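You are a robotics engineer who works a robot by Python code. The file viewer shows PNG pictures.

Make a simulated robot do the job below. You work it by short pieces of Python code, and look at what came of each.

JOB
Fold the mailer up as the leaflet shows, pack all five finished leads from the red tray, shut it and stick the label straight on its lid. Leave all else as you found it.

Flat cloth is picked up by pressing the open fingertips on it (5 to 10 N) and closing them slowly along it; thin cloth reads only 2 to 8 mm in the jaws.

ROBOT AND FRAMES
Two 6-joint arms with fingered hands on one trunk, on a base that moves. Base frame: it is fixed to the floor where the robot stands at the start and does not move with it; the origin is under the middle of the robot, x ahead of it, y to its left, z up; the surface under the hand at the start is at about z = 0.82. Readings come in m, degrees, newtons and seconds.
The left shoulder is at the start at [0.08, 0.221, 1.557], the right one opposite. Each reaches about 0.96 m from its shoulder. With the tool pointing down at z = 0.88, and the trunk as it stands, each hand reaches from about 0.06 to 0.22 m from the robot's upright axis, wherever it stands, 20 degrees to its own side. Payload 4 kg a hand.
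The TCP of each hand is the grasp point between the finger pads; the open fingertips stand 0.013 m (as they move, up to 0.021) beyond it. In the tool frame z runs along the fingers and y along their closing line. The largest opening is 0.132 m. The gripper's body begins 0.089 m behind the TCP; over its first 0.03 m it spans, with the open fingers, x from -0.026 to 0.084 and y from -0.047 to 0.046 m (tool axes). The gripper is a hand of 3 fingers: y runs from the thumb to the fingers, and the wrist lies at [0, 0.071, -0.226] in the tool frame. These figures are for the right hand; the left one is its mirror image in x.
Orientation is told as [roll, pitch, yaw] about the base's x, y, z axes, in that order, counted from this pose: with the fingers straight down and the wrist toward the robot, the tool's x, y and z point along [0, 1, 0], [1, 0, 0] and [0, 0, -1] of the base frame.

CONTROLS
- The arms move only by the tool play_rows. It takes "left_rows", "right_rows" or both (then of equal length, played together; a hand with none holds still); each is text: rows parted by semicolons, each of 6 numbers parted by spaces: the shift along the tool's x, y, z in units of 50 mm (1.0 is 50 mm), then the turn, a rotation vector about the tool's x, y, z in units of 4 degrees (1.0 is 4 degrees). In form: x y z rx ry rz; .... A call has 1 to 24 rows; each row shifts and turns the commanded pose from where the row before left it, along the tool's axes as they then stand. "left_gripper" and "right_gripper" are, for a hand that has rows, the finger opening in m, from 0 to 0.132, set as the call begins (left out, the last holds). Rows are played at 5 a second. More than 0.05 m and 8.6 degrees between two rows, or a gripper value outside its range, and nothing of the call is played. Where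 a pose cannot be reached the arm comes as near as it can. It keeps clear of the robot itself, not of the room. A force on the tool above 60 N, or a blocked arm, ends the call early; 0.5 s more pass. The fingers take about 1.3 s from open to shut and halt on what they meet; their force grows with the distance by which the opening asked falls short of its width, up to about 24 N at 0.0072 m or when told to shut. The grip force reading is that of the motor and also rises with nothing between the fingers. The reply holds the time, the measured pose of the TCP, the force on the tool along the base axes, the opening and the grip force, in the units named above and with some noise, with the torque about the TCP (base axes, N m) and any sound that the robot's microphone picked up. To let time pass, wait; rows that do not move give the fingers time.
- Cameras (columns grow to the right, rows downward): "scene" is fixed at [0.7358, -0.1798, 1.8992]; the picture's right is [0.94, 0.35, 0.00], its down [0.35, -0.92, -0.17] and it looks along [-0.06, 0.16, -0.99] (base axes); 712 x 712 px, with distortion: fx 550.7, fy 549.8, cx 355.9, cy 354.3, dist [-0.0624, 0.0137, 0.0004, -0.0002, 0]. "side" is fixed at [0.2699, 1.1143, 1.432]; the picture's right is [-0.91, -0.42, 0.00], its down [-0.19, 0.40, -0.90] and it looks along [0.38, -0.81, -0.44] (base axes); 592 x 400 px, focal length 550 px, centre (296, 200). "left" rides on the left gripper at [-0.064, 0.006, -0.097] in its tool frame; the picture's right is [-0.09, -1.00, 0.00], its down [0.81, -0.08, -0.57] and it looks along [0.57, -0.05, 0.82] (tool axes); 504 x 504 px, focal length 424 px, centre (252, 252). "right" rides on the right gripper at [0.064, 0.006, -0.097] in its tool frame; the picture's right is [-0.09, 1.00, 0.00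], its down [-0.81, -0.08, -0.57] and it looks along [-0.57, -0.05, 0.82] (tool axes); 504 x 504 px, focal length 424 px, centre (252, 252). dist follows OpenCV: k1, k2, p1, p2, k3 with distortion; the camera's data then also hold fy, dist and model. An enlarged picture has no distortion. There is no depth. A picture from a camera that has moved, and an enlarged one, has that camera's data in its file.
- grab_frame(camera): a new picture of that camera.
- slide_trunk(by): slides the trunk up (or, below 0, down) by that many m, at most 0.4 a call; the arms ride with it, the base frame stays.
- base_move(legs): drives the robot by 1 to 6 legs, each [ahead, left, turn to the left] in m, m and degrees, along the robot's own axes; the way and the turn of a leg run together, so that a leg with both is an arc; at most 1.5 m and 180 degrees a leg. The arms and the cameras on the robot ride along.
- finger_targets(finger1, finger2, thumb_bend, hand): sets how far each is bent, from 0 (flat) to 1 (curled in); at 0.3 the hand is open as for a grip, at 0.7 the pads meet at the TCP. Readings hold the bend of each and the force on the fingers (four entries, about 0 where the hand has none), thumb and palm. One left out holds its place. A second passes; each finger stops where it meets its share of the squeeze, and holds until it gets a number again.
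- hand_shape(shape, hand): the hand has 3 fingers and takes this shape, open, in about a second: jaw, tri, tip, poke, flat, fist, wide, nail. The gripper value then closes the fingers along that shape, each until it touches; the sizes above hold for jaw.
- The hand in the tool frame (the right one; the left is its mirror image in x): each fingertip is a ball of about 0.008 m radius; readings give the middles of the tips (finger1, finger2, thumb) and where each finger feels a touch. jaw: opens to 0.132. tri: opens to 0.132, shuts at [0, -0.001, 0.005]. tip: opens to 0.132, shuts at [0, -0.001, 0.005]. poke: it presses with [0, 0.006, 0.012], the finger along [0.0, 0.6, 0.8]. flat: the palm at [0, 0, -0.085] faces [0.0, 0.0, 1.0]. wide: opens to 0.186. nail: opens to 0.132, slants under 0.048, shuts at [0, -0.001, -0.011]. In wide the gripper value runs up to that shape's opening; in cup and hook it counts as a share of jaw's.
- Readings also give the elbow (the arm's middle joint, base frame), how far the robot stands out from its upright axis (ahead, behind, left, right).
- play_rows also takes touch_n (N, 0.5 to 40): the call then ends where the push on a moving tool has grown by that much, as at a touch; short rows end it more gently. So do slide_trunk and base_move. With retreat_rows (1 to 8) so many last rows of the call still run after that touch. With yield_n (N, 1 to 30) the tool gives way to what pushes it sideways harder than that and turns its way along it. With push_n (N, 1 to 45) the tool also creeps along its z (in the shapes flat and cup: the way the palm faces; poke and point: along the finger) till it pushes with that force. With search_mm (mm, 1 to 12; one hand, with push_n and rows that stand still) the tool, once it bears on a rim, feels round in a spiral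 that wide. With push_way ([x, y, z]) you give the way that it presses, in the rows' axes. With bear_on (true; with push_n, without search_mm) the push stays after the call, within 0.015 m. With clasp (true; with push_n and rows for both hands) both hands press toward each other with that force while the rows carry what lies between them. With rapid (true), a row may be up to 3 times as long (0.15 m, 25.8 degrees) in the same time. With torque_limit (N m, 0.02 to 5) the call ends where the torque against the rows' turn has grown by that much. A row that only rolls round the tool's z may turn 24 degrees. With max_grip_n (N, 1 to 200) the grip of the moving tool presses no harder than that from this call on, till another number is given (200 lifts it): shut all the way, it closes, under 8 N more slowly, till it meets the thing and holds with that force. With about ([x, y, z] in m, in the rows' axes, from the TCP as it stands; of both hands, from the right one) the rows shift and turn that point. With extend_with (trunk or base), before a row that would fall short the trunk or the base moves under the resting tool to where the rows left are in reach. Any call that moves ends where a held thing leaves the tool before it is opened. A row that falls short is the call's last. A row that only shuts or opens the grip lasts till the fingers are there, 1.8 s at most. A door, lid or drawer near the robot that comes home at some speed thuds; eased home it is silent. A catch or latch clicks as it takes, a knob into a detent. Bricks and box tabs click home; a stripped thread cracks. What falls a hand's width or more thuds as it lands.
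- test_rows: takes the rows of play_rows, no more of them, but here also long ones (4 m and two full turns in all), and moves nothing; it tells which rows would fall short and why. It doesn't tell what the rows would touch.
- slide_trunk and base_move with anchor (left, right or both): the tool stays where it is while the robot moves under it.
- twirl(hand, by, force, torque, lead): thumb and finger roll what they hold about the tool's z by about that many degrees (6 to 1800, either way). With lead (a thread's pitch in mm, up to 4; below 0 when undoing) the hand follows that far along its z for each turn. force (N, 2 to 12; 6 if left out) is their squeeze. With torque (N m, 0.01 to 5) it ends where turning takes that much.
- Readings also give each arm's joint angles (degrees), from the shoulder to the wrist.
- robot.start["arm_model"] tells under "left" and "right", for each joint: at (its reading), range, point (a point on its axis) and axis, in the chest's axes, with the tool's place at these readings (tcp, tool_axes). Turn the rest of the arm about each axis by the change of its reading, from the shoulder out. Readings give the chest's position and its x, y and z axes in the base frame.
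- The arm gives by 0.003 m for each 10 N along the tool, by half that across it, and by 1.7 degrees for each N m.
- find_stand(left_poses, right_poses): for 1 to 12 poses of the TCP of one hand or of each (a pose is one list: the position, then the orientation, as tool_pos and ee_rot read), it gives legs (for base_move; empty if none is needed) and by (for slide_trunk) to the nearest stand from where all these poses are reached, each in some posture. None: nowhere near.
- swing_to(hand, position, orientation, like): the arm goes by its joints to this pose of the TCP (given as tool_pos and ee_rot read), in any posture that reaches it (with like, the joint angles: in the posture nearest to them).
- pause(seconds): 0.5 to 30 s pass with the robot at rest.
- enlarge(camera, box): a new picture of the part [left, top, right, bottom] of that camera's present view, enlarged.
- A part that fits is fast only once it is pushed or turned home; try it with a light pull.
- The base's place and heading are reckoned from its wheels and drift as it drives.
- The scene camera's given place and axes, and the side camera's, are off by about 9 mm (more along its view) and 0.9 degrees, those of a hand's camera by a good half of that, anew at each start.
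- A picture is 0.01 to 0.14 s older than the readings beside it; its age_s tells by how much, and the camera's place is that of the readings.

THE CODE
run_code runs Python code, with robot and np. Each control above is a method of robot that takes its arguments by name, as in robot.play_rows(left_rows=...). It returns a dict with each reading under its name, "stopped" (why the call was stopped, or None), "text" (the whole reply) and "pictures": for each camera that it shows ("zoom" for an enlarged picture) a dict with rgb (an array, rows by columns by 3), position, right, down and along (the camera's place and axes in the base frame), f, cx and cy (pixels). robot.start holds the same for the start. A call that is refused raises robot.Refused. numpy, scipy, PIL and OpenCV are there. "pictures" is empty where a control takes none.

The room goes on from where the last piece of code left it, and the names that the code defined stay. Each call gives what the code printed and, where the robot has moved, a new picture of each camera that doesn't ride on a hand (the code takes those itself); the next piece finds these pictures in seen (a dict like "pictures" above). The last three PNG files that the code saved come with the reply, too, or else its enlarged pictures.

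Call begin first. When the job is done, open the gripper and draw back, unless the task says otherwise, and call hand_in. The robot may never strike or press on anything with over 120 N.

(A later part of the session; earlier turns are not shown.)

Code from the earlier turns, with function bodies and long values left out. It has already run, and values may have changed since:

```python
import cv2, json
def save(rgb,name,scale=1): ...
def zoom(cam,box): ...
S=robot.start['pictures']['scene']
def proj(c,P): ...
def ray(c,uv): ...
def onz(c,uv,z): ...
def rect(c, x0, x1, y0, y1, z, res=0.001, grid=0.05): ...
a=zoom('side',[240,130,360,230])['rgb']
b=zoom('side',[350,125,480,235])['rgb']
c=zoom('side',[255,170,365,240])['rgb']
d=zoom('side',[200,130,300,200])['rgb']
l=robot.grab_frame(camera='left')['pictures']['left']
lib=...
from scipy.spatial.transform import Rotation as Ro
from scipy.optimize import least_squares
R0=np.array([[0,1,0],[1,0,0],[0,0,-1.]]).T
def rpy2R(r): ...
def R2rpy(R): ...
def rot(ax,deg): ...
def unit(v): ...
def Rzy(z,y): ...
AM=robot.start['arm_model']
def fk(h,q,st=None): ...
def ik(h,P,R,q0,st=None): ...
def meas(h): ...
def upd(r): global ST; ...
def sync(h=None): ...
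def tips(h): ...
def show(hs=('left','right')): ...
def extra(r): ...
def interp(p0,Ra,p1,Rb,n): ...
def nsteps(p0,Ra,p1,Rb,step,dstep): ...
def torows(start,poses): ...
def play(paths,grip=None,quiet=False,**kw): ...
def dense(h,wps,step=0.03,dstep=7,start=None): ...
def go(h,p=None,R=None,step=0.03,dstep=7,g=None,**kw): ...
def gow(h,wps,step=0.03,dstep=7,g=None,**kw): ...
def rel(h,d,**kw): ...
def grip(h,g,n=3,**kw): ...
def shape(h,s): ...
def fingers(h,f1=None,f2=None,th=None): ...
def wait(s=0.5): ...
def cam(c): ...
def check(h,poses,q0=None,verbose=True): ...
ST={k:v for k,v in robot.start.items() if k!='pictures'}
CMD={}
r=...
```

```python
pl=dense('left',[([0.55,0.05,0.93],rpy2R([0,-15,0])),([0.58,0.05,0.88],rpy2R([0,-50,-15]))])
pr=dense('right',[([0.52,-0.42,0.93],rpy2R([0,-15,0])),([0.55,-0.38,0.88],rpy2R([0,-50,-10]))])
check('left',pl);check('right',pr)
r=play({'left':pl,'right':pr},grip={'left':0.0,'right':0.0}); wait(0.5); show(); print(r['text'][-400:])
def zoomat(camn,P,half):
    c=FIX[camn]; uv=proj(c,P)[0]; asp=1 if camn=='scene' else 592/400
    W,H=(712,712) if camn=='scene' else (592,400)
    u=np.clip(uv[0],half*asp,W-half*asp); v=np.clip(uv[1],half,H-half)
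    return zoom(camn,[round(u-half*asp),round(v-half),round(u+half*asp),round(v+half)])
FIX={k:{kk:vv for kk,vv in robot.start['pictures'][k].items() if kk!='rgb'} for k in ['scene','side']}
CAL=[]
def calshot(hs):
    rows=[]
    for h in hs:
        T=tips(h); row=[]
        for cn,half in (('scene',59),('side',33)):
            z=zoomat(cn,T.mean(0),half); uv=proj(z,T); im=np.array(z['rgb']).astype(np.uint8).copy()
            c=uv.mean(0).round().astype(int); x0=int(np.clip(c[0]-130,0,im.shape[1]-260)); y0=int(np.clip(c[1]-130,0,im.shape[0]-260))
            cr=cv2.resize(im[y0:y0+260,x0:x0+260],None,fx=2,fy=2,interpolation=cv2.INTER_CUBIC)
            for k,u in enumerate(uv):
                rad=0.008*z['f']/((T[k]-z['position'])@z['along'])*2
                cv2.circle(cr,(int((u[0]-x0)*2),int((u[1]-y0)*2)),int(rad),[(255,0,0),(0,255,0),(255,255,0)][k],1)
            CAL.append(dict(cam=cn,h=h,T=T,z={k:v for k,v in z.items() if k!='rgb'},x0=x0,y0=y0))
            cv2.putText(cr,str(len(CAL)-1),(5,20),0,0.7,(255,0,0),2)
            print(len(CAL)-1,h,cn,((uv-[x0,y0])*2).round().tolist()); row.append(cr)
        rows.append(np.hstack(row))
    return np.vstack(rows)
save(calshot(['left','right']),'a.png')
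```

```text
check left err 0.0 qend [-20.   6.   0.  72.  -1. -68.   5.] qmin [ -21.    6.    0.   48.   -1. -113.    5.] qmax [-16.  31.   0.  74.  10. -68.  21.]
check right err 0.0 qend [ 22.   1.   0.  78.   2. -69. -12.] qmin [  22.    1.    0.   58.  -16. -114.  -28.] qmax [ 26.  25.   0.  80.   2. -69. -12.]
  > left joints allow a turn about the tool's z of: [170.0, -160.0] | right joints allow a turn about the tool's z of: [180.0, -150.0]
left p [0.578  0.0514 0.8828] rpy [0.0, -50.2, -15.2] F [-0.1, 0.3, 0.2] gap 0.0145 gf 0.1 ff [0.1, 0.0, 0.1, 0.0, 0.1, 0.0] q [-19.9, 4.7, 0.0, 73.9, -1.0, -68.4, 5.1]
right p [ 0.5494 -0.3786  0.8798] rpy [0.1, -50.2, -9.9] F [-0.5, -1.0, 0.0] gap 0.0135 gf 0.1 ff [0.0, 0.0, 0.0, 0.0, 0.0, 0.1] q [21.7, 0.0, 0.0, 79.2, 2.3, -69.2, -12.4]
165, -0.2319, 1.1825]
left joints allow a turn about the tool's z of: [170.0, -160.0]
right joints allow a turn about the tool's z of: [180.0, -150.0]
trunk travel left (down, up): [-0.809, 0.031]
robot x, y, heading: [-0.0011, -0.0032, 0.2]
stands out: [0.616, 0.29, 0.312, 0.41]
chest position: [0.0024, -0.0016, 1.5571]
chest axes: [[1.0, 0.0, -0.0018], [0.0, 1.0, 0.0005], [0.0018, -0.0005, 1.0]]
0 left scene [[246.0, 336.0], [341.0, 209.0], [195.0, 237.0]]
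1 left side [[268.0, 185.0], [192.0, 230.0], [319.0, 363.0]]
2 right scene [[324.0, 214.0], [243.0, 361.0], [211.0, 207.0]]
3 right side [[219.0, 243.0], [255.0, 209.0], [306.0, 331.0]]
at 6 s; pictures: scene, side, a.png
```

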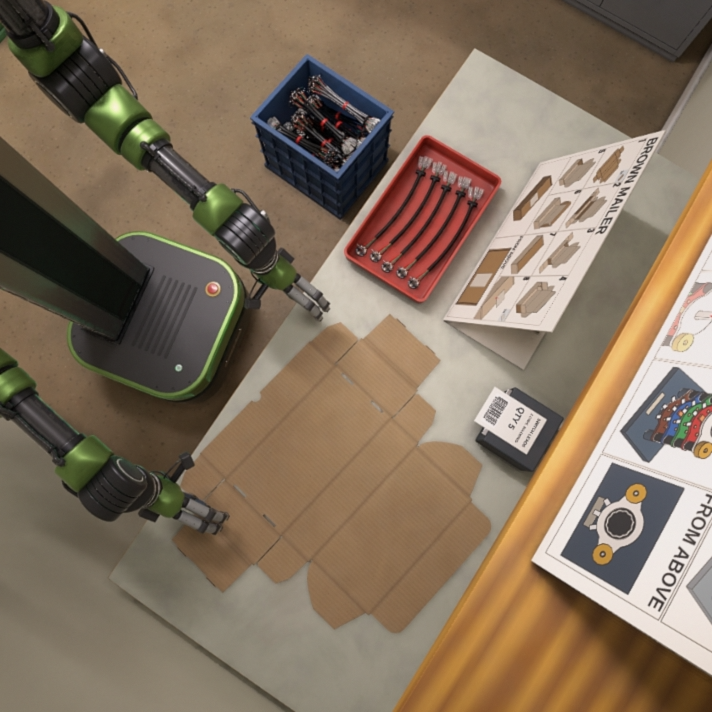

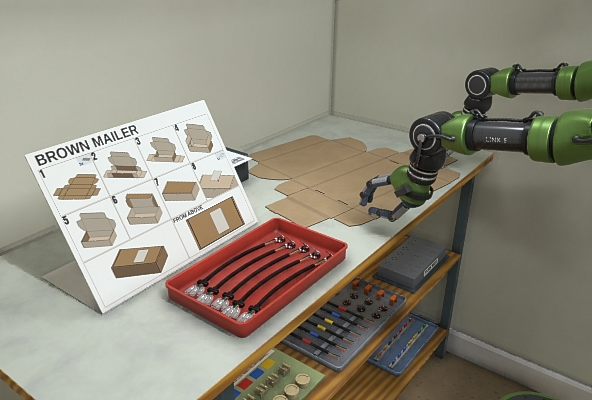

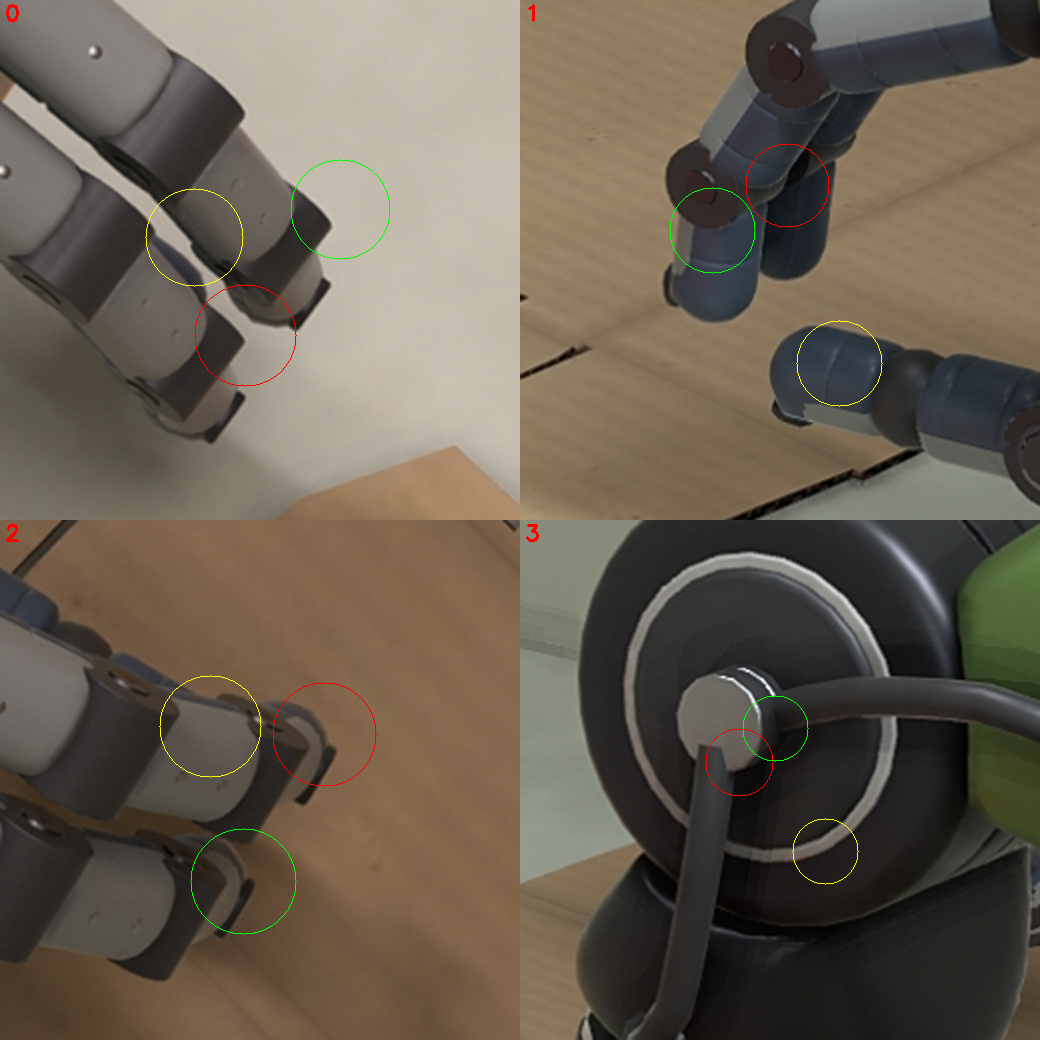

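```python
wait(1); show(); print(ST['left_fingertips'],ST['left_bend'])
play({'left':[([0.58,0.05,0.92],CMD['left'][1])]*0+dense('left',[([0.58,0.05,0.93],None)])+[(np.array([0.58,0.05,0.93]),CMD['left'][1])]*3,'right':dense('right',[([0.55,-0.38,0.93],None)])},grip={'left':0.132,'right':0.132})
wait(2); show()
CAL=[]
def calshot(hs,cams=('scene','side')):
    rows=[]
    for h in hs:
        T=tips(h); row=[]
        for cn,half in (('scene',59),('side',33)):
            if cn not in cams: continue
            for sel in ([0,1],[2]):
                Ts=T[sel]
                z=zoomat(cn,Ts.mean(0),half); uv=proj(z,Ts); im=np.array(z['rgb']).astype(np.uint8).copy()
                c=uv.mean(0).round().astype(int); x0=int(np.clip(c[0]-95,0,im.shape[1]-190)); y0=int(np.clip(c[1]-95,0,im.shape[0]-190))
                cr=cv2.resize(im[y0:y0+190,x0:x0+190],None,fx=2,fy=2,interpolation=cv2.INTER_CUBIC)
                for k,u in enumerate(uv):
                    rad=0.008*z['f']/((Ts[k]-z['position'])@z['along'])*2
                    cv2.circle(cr,(int((u[0]-x0)*2),int((u[1]-y0)*2)),int(rad),[(255,0,0),(0,255,0),(255,255,0)][sel[k]],1)
                CAL.append(dict(cam=cn,h=h,T=Ts,z={k:v for k,v in z.items() if k!='rgb'},x0=x0,y0=y0))
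                cv2.putText(cr,str(len(CAL)-1),(5,20),0,0.7,(255,0,0),2)
                print(len(CAL)-1,h,cn,((uv-[x0,y0])*2).round().tolist()); row.append(cr)
        rows.append(np.hstack(row))
    return np.vstack(rows)
save(calshot(['left','right']),'a.png')
```

```text
left p [0.578  0.0514 0.8828] rpy [0.0, -50.2, -15.2] F [1.2, -0.2, -0.5] gap 0.0 gf 24.1 ff [0.0, 0.1, 0.0, 0.0, 0.1, 0.0] q [-19.9, 4.7, 0.0, 73.9, -1.0, -68.4, 5.1]
right p [ 0.5494 -0.3787  0.8798] rpy [0.1, -50.2, -9.9] F [0.0, 0.0, 0.0] gap 0.0 gf 24.0 ff [0.0, 0.0, 0.0, 0.1, 0.0, 0.1] q [21.7, 0.0, 0.0, 79.2, 2.3, -69.2, -12.4]
[[-0.0119, 0.0025, 0.004], [0.0129, 0.0041, 0.0039], [0.0001, 0.0003, 0.0015]] [0.72, 0.72, 0.72]
  > left_mean force: [-0.07, -0.44, 0.53] | right_mean force: [-0.11, 0.01, 0.55] | left joints allow a turn about the tool's z of: [180.0, -160.0] | right joints allow a turn about the tool's z of: [190.0, -140.0]
left p [0.5798 0.0527 0.9308] rpy [0.0, -50.2, -15.1] F [0.0, 0.5, 0.1] gap 0.1318 gf 0.1 ff [0.1, 0.0, 0.0, 0.1, 0.1, 0.0] q [-19.8, 3.0, 0.0, 84.4, -0.9, -77.1, 4.8]
right p [ 0.5483 -0.3784  0.9303] rpy [0.1, -50.2, -9.9] F [-0.1, -0.5, -0.5] gap 0.1319 gf 0.0 ff [0.0, 0.0, 0.1, 0.1, 0.0, 0.0] q [21.5, -1.9, 0.0, 89.8, 2.1, -77.8, -11.8]
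0 left scene [[142.0, 253.0], [239.0, 125.0]]
1 left scene [[190.0, 189.0]]
2 left side [[227.0, 173.0], [152.0, 206.0]]
3 left side [[190.0, 189.0]]
4 right scene [[237.0, 115.0], [141.0, 265.0]]
5 right scene [[190.0, 190.0]]
6 right side [[169.0, 204.0], [212.0, 177.0]]
7 right side [[191.0, 189.0]]
at 10 s; pictures: scene, side, a.png
```

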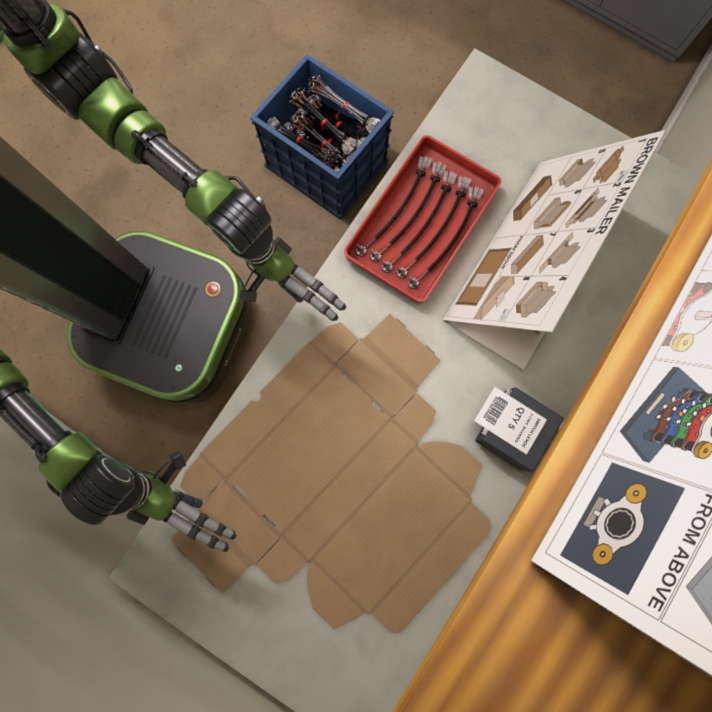

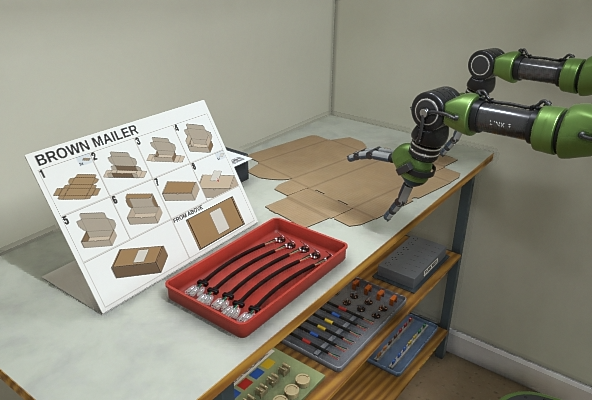

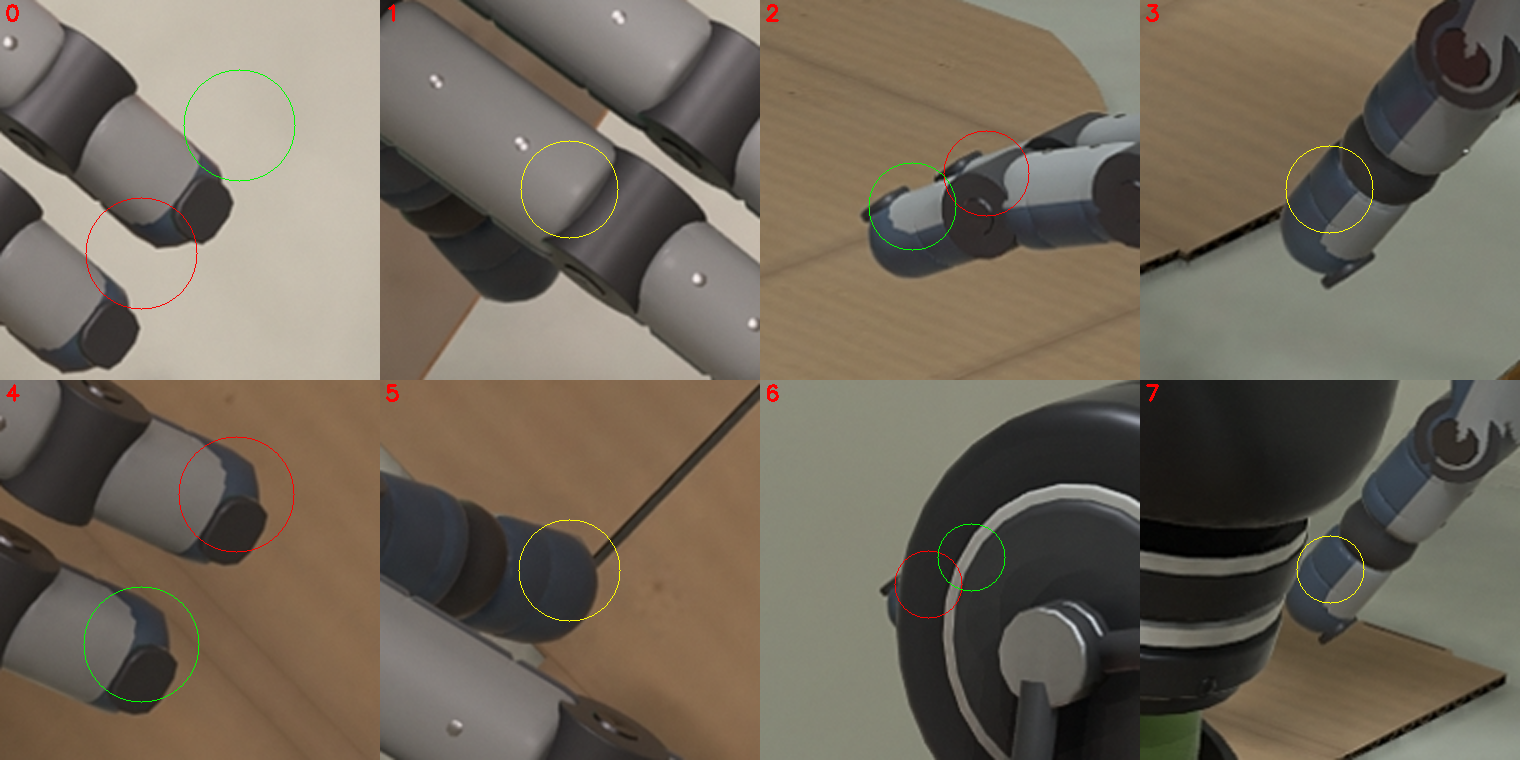

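```python
OBS={0:[(78,317),(172,192)],1:[(130,248)],2:[None,(153,233)],3:[(184,231)],4:[(205,127),(115,275)],5:[(164,207)],7:[(181,225)]}
pl=dense('left',[([0.80,-0.04,0.93],rpy2R([0,-50,-25]))]); pr=dense('right',[([0.78,-0.42,0.93],rpy2R([0,-50,-15]))])
check('left',pl);check('right',pr)
play({'left':pl,'right':pr},quiet=True); wait(1); show()
save(calshot(['left','right']),'a.png')
```

```text
check left err 46.2 qend [-19.  49.   0.  12.   1. -47.  -6.] qmin [-20.   9.   0.  12.  -1. -76.  -6.] qmax [-19.  49.   0.  77.   1. -47.   4.]
check right err 17.1 qend [ 16.  48.   0.  12.   0. -49.  -1.] qmin [ 16.   4.   0.  12.   0. -77. -10.] qmax [ 21.  48.   0.  83.   2. -49.  -1.]
left p [ 0.7512 -0.0195  0.9289] rpy [-0.2, -49.8, -22.6] F [0.0, 0.5, -0.1] gap 0.1318 gf 0.1 ff [0.1, 0.0, 0.1, 0.0, 0.1, 0.0] q [-19.0, 47.1, 0.0, 14.2, 0.8, -51.2, -4.1]
right p [ 0.748  -0.4173  0.9305] rpy [0.2, -50.2, -14.2] F [0.8, 0.6, -0.9] gap 0.1319 gf 0.1 ff [0.0, 0.0, 0.0, 0.1, 0.1, 0.0] q [16.9, 36.1, 0.0, 35.7, 0.8, -61.5, -3.2]
8 left scene [[133.0, 250.0], [247.0, 131.0]]
9 left scene [[190.0, 190.0]]
10 left side [[233.0, 178.0], [147.0, 201.0]]
11 left side [[191.0, 190.0]]
12 right scene [[242.0, 115.0], [140.0, 263.0]]
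13 right scene [[190.0, 191.0]]
14 right side [[164.0, 201.0], [218.0, 179.0]]
15 right side [[190.0, 191.0]]
at 14 s; pictures: scene, side, a.png
```

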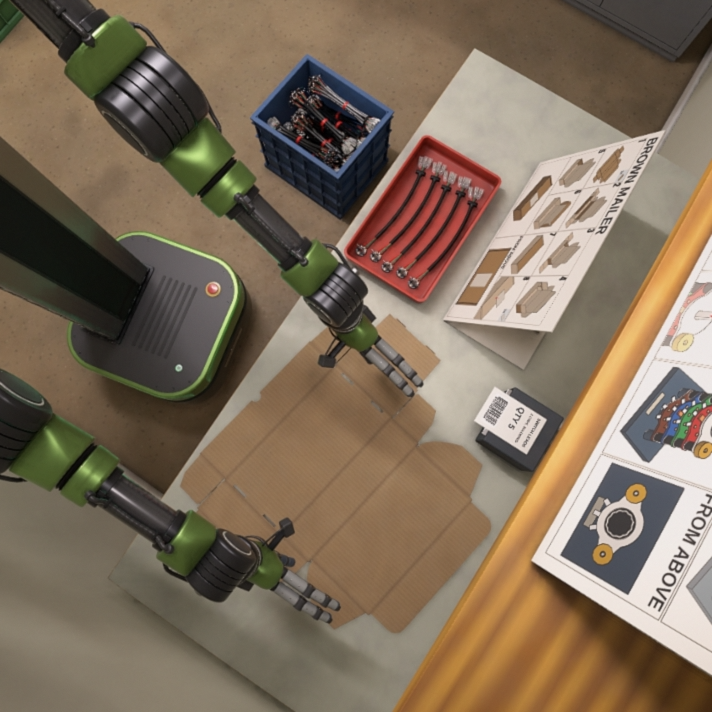

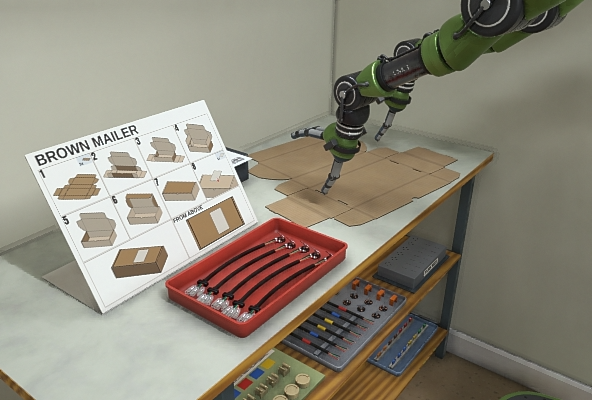

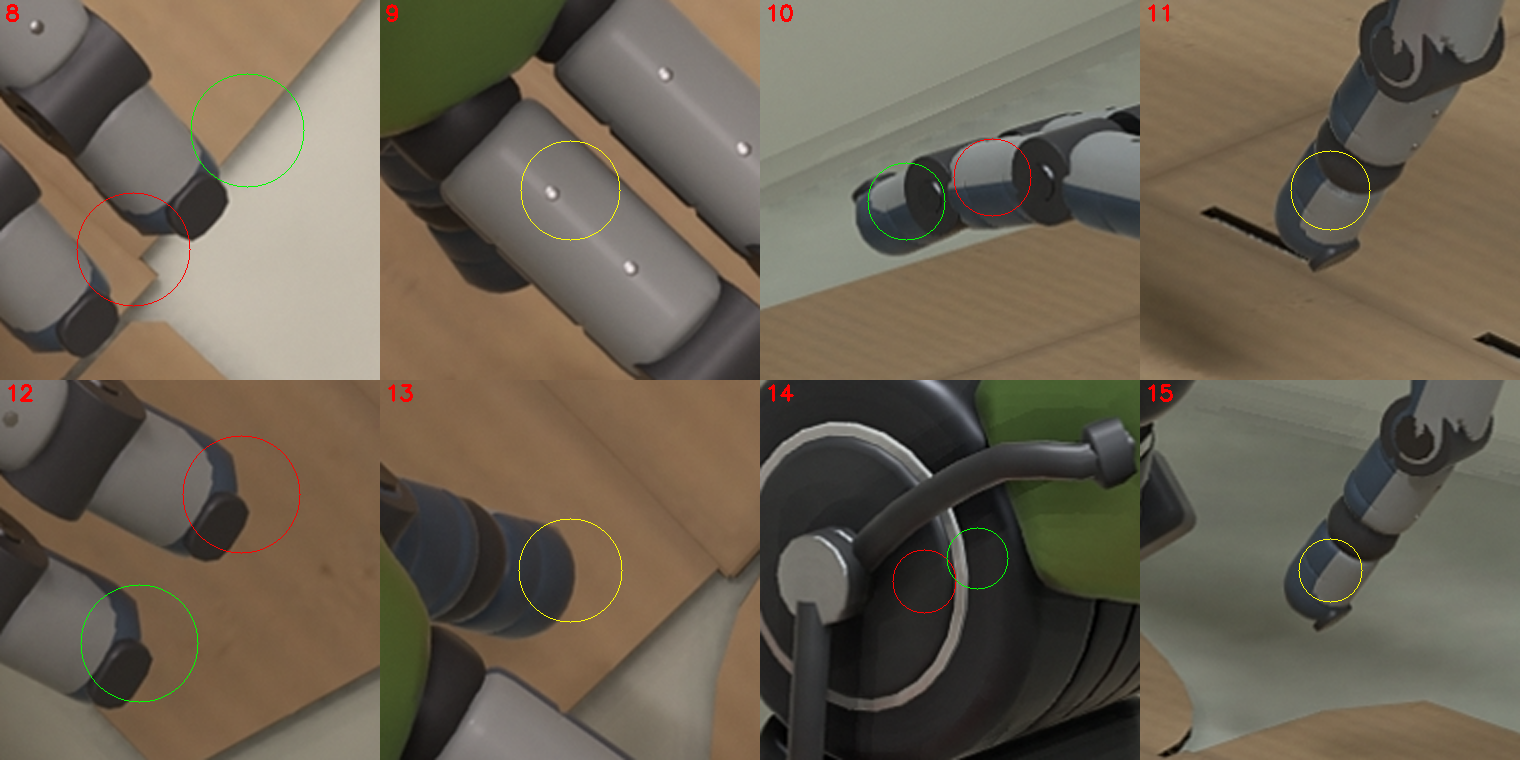

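```python
OBS.update({8:[(58,303),(168,186)],9:[(118,243)],10:[None,(136,217)],11:[(174,222)],12:[(187,122),(90,272)],13:[(141,206)],15:[(175,210)]})
COR={}
def corr(c,x):
    c=dict(c); Rm=Ro.from_rotvec(x[3:]).as_matrix()
    c['position']=np.array(c['position'])+x[:3]
    for k in('right','down','along'): c[k]=Rm@np.array(c[k])
    return c
def fitcam(cn):
    def f(x):
        res=[]
        for i,o in OBS.items():
            C=CAL[i]
            if C['cam']!=cn: continue
            uv=(proj(corr(C['z'],x),C['T'])-[C['x0'],C['y0']])*2
            for a,b in zip(uv,o):
                if b is not None: res+=list((a-b)/5)
        return np.r_[res,x[:3]/0.012,x[3:]/0.012]
    s=least_squares(f,np.zeros(6),x_scale=0.01); print(cn,s.x[:3],np.degrees(s.x[3:]),(s.fun[:-6]*5).round()); COR[cn]=s.x
fitcam('scene');fitcam('side')
_zoom=zoom
def zoom(cn,box):
    z=robot.enlarge(camera=cn,box=[int(b) for b in box])['pictures']['zoom']
    return corr(z,COR[cn]) if cn in COR else z
def cam(cn):
    z=robot.grab_frame(camera=cn)['pictures'][cn]
    return corr(z,COR[cn]) if cn in COR else z
FIX0=dict(FIX); FIX={k:corr(v,COR[k]) for k,v in FIX0.items()}
# pull the hands back and up
pl=dense('left',[([0.55,0.10,1.0],rpy2R([0,-50,-10]))]); pr=dense('right',[([0.45,-0.42,1.0],rpy2R([0,-50,-10]))])
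check('left',pl);check('right',pr)
play({'left':pl,'right':pr}); wait(0.5); show()
z=zoom('scene',[150,290,520,660]); save(z['rgb'],'a.png',2); ZB=z
```

```text
scene [0.0007 0.0072 0.0187] [ 0.0426 -0.3549 -0.1307] [  3.   2.   4.   1.   7.   2.  -3.  10.  -7.   9.  -4.  10.  -2.  -4.  -1.  -4.   7.  -3.  -2.  -7.  -4. -11.   3.  -4.]
side [ 0.0145 -0.0095  0.0001] [-0.2444  0.6985 -0.2585] [-3.  3. -0. -1.  1. -2. -1.  1.  3. -4.  1.  3.]
check left err 0.0 qend [-16.  -4.   0. 104.  -1. -90.   6.] qmin [-19.  -4.   0.  41.  -1. -90.  -3.] qmax [-16.  34.   0. 104.   1. -65.   6.]
check right err 0.0 qend [ 36. -12.   0. 112.   4. -90. -26.] qmin [ 18. -12.   0.  49.   1. -90. -26.] qmax [ 36.  29.   0. 112.   4. -67.  -5.]
  > left joints allow a turn about the tool's z of: [170.0, -150.0] | right joints allow a turn about the tool's z of: [210.0, -130.0]
left p [0.549  0.1008 1.0029] rpy [0.2, -50.2, -10.3] F [0.5, 0.9, 0.1] gap 0.1318 gf 0.1 ff [0.0, 0.1, 0.0, 0.0, 0.0, 0.0] q [-15.9, -4.1, 0.0, 104.1, -1.1, -89.9, 5.6]
right p [ 0.452  -0.4147  1.0019] rpy [-0.2, -49.8, -10.3] F [-0.4, 0.7, 0.7] gap 0.1319 gf 0.1 ff [0.0, 0.0, 0.0, 0.0, 0.0, 0.1] q [34.7, -12.6, 0.0, 112.2, 3.9, -90.4, -23.8]
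at 18 s; pictures: scene, side, a.png
```

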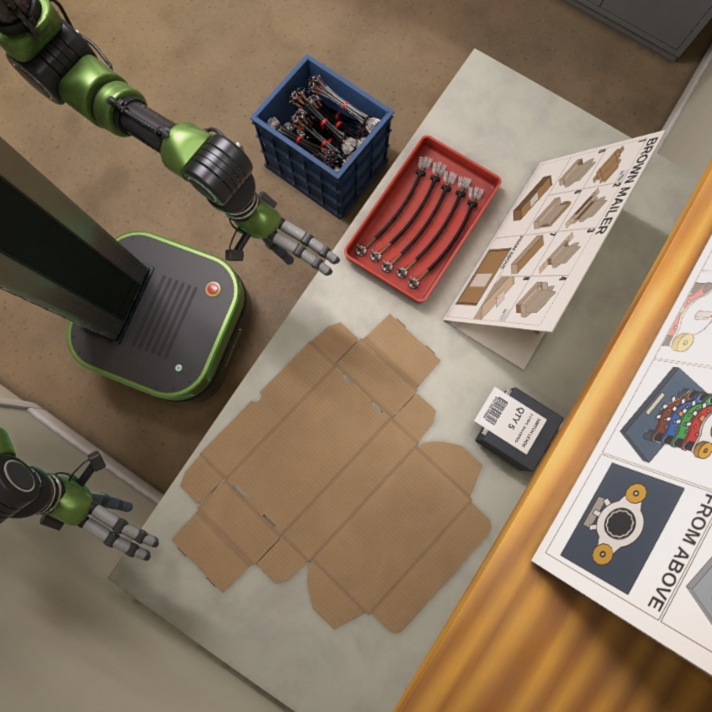

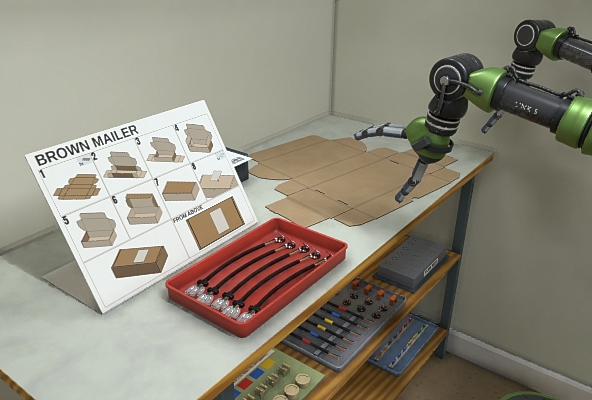

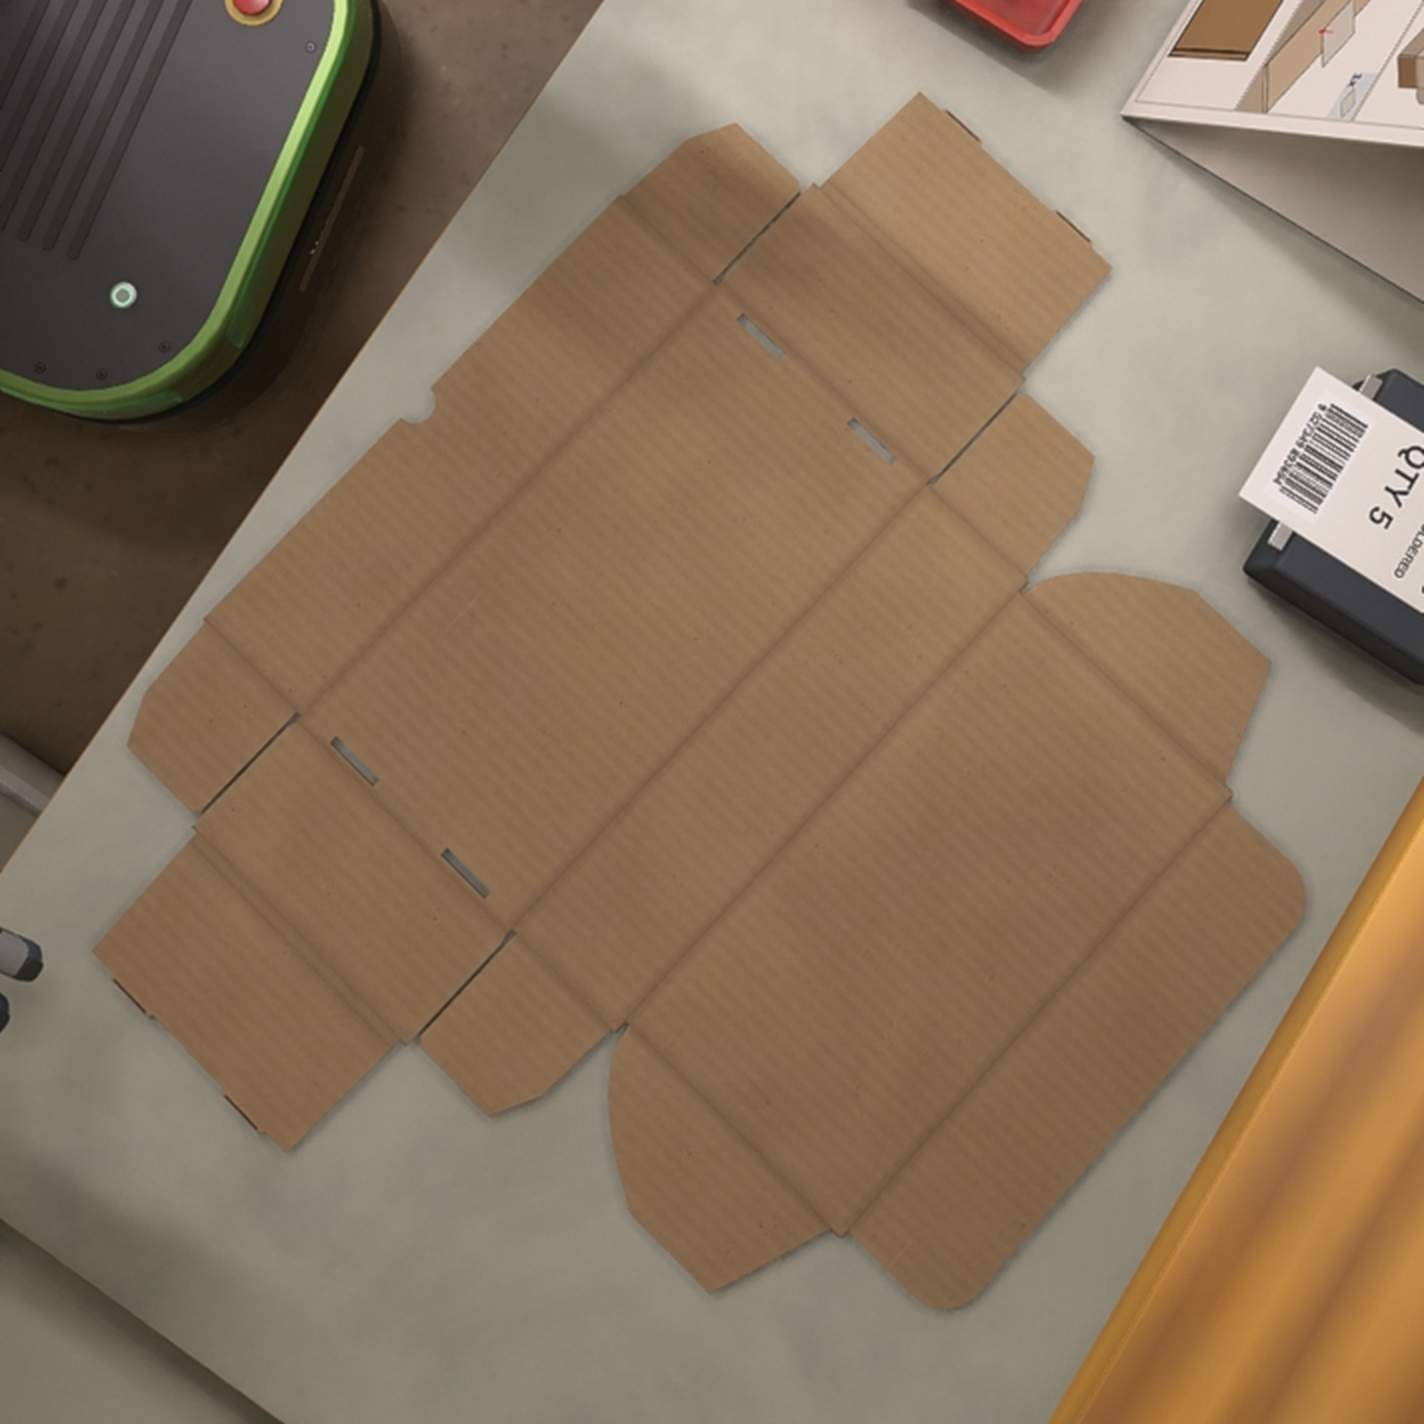

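```python
def fine(h,p=None,R=None,n=2,tol=0.0008):
    p=CMD[h][0] if p is None else np.array(p,float); R=CMD[h][1] if R is None else R
    for i in range(n):
        wait(0.5); sync(h)
        if np.linalg.norm(CMD[h][0]-p)<tol and np.degrees(Ro.from_matrix(CMD[h][1].T@R).magnitude())<0.4: break
        go(h,p,R,quiet=True)
    CMD[h]=(p,R)
def extra(r):
    out=[]
    for l in r['text'].split('\n'):
        k=l.split(':')[0]
        if k in robot.start or 'joints allow' in k or 'mean force' in k: continue
        out.append(l)
    return ' | '.join(out)
upd(robot.slide_trunk(by=-0.08,anchor='both')); wait(0.5); sync(); show()
r=shape('left','poke'); print(r['left_fingertips'],r['left_bend'],r['left_finger_gap'])
Rl=rpy2R([0,-40,-15])
pl=dense('left',[([0.60,0.085,0.87],Rl)]); check('left',pl); play({'left':pl}); fine('left'); show('left'); print(tips('left'))
save(zoomat('side',meas('left')[0]+[0,0,0.04],60)['rgb'],'a.png',1.5)
```

```text
left p [0.549 0.101 1.003] rpy [0.2, -50.2, -10.3] F [0.1, -0.1, 0.0] gap 0.1318 gf 0.1 ff [0.0, 0.0, 0.0, 0.1, 0.0, 0.0] q [-15.8, -2.0, 0.0, 115.0, -1.1, -102.9, 5.3]
right p [ 0.4523 -0.4148  1.0014] rpy [-0.2, -49.9, -10.4] F [0.4, -0.1, 0.3] gap 0.1319 gf 0.0 ff [0.0, 0.1, 0.1, 0.0, 0.0, 0.0] q [34.7, -10.5, 0.0, 123.3, 4.1, -103.6, -22.9]
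[[-0.0122, 0.0133, -0.0201], [0.012, 0.0128, -0.0192], [0.0007, 0.0254, -0.0111]] [0.75, 0.75, 0.71] 0.0
check left err 0.0 qend [-15.  11.   0.  81.  -0. -91.  -0.] qmin [ -16.    0.    0.   81.   -1. -101.   -0.] qmax [-15.  11.   0. 108.  -0. -91.   4.]
left p [0.6006 0.0855 0.8706] rpy [-0.2, -39.6, -15.0] F [-1.3, -0.6, 0.0] gap 0.0 gf 0.1 ff [0.1, 0.0, 0.0, 0.1, 0.0, 0.0] q [-14.4, 10.3, 0.0, 81.7, 0.0, -92.3, -0.6]
[[0.5937 0.0749 0.8954]
 [0.6003 0.0983 0.8948]
 [0.6115 0.0826 0.8969]]
at 26 s; pictures: scene, side, a.png
```

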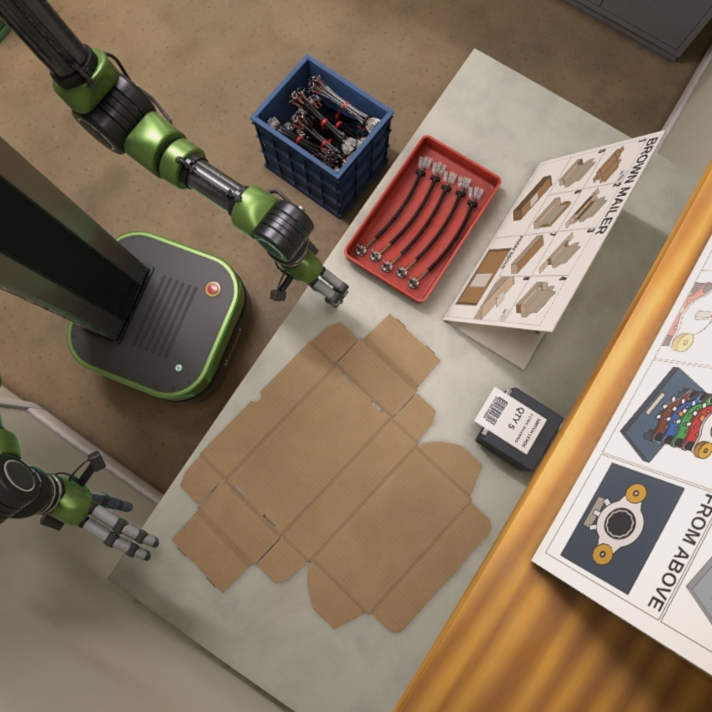

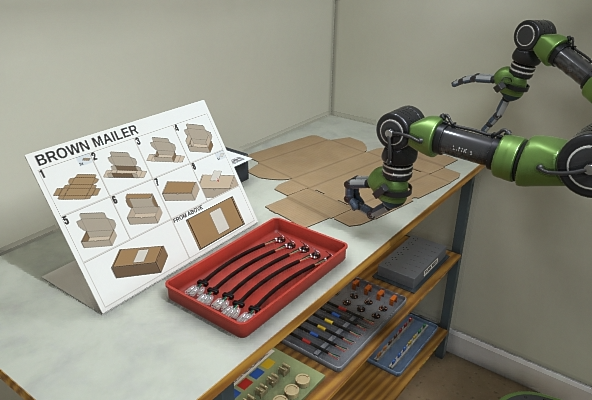

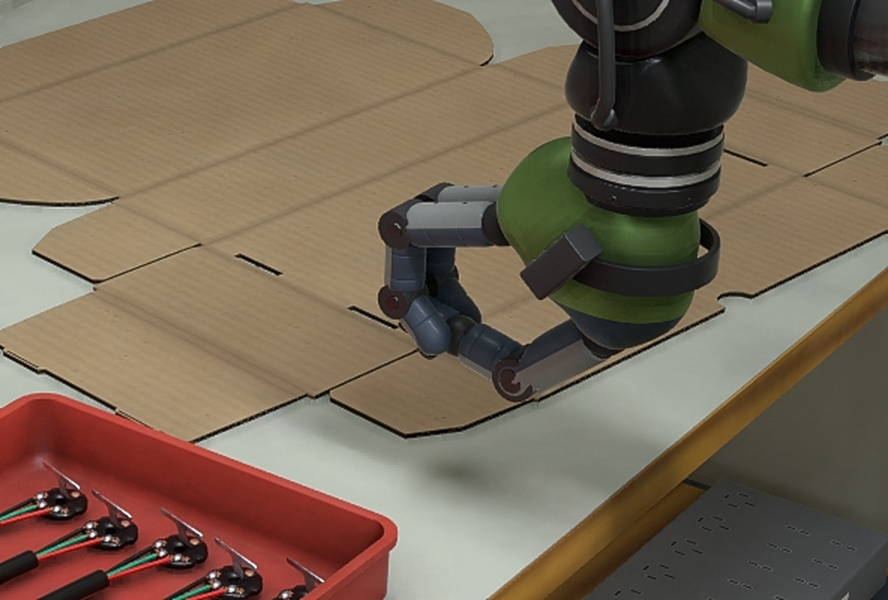

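```python
P=np.array([0.58,0.05,1.0]); xa=unit(FIX['side']['position']-P); za=unit(np.array([0.8,0,-0.6])-xa*(xa@np.array([0.8,0,-0.6])))
Rv=np.stack([xa,np.cross(za,xa),za],1); print(R2rpy(Rv))
pl=dense('left',[([0.6,0.085,0.95],None),(P,Rv)]); check('left',pl); play({'left':pl}); fine('left')
def handview(label,h='left'):
    wait(0.5); p,R=meas(h); z=zoomat('side',p-R[:,2]*0.05,62)
    res=0.0006; ys=np.arange(-0.125,0.125,res); zs=np.arange(-0.14,0.04,res)
    Z,Y=np.meshgrid(zs,ys,indexing='ij')
    Pp=p+Y.ravel()[:,None]*R[:,1]+Z.ravel()[:,None]*R[:,2]
    uv=proj(z,Pp).reshape(Z.shape+(2,)).astype(np.float32)
    im=cv2.remap(np.asarray(z['rgb']).astype(np.uint8),uv[...,0],uv[...,1],cv2.INTER_CUBIC)
    for y in np.arange(-0.12,0.121,0.02):
        for zz in np.arange(-0.14,0.04,0.02):
            cv2.circle(im,(int((y+0.125)/res),int((zz+0.14)/res)),3 if abs(y)<1e-6 and abs(zz)<1e-6 else 1,(255,0,0),-1)
    cv2.putText(im,label,(5,20),0,0.6,(255,255,0),2)
    print(label,ST[h+'_fingertips'],ST[h+'_bend'],ST[h+'_finger_gap'])
    return im
ims=[handview('poke')]
shape('left','flat'); ims.append(handview('flat'))
shape('left','wide'); ims.append(handview('wide'))
shape('left','jaw'); ims.append(handview('jaw'))
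grip('left',0.06,6); ims.append(handview('jaw .06'))
grip('left',0.02,6); ims.append(handview('jaw .02'))
grip('left',0.003,6); ims.append(handview('jaw .003'))
shape('left','nail'); ims.append(handview('nail'))
grip('left',0.06,6); ims.append(handview('nail .06'))
grip('left',0.045,6); ims.append(handview('nail .045'))
grip('left',0.02,6); ims.append(handview('nail .02'))
grip('left',0.003,6); ims.append(handview('nail .003'))
save(np.vstack([np.hstack(ims[i:i+3]) for i in range(0,12,3)]),'a.png')
```

```text
[ 36.7602 -52.1865 -14.889 ]
check left err 0.0 qend [ -37.   13.    0.   91.  -29. -107.   41.] qmin [ -37.    9.    0.   86.  -29. -107.   -0.] qmax [-15.  13.   0.  97.  -0. -96.  41.]
poke [[-0.0121, 0.0128, -0.0216], [0.0122, 0.0126, -0.021], [0.0, 0.0255, -0.0131]] [0.75, 0.75, 0.76] 0.0
flat [[-0.0122, 0.0132, 0.0153], [0.0117, 0.0125, 0.0147], [-0.0009, 0.02, 0.0027]] [0.62, 0.62, 0.0] 0.0
wide [[-0.0109, 0.098, -0.0084], [0.0112, 0.0981, -0.0079], [0.0002, -0.1039, -0.0146]] [0.05, 0.05, 0.2] 0.1856
jaw [[-0.0117, 0.0734, 0.0049], [0.0121, 0.0739, 0.0046], [0.0002, -0.0762, 0.0035]] [0.3, 0.3, 0.3] 0.132
jaw .06 [[-0.0122, 0.038, 0.0049], [0.0123, 0.0381, 0.0057], [-0.0002, -0.0388, 0.0042]] [0.52, 0.52, 0.52] 0.0596
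jaw .02 [[-0.0119, 0.0182, 0.0049], [0.0121, 0.0182, 0.0056], [0.0004, -0.0189, 0.0038]] [0.64, 0.64, 0.64] 0.0187
jaw .003 [[-0.0125, 0.0089, 0.005], [0.0118, 0.0086, 0.0047], [0.0, -0.0097, 0.0041]] [0.69, 0.69, 0.69] 0.0025
nail [[-0.0124, 0.074, 0.0055], [0.0114, 0.0741, 0.005], [-0.0003, -0.0749, 0.0043]] [0.3, 0.3, 0.25] 0.1318
nail .06 [[-0.0118, 0.0382, -0.0022], [0.0113, 0.0378, -0.003], [0.0005, -0.0388, -0.0039]] [0.53, 0.53, 0.48] 0.06
nail .045 [[-0.0126, 0.0314, -0.0111], [0.0124, 0.0306, -0.0115], [-0.0004, -0.032, -0.0118]] [0.6, 0.6, 0.48] 0.0451
nail .02 [[-0.0121, 0.0183, -0.011], [0.0113, 0.0177, -0.0112], [0.0004, -0.0191, -0.0123]] [0.7, 0.7, 0.49] 0.02
nail .003 [[-0.0117, 0.009, -0.0108], [0.0123, 0.0102, -0.0111], [-0.0003, -0.0104, -0.0116]] [0.74, 0.74, 0.57] 0.0038
at 55 s; pictures: scene, side, a.png
```

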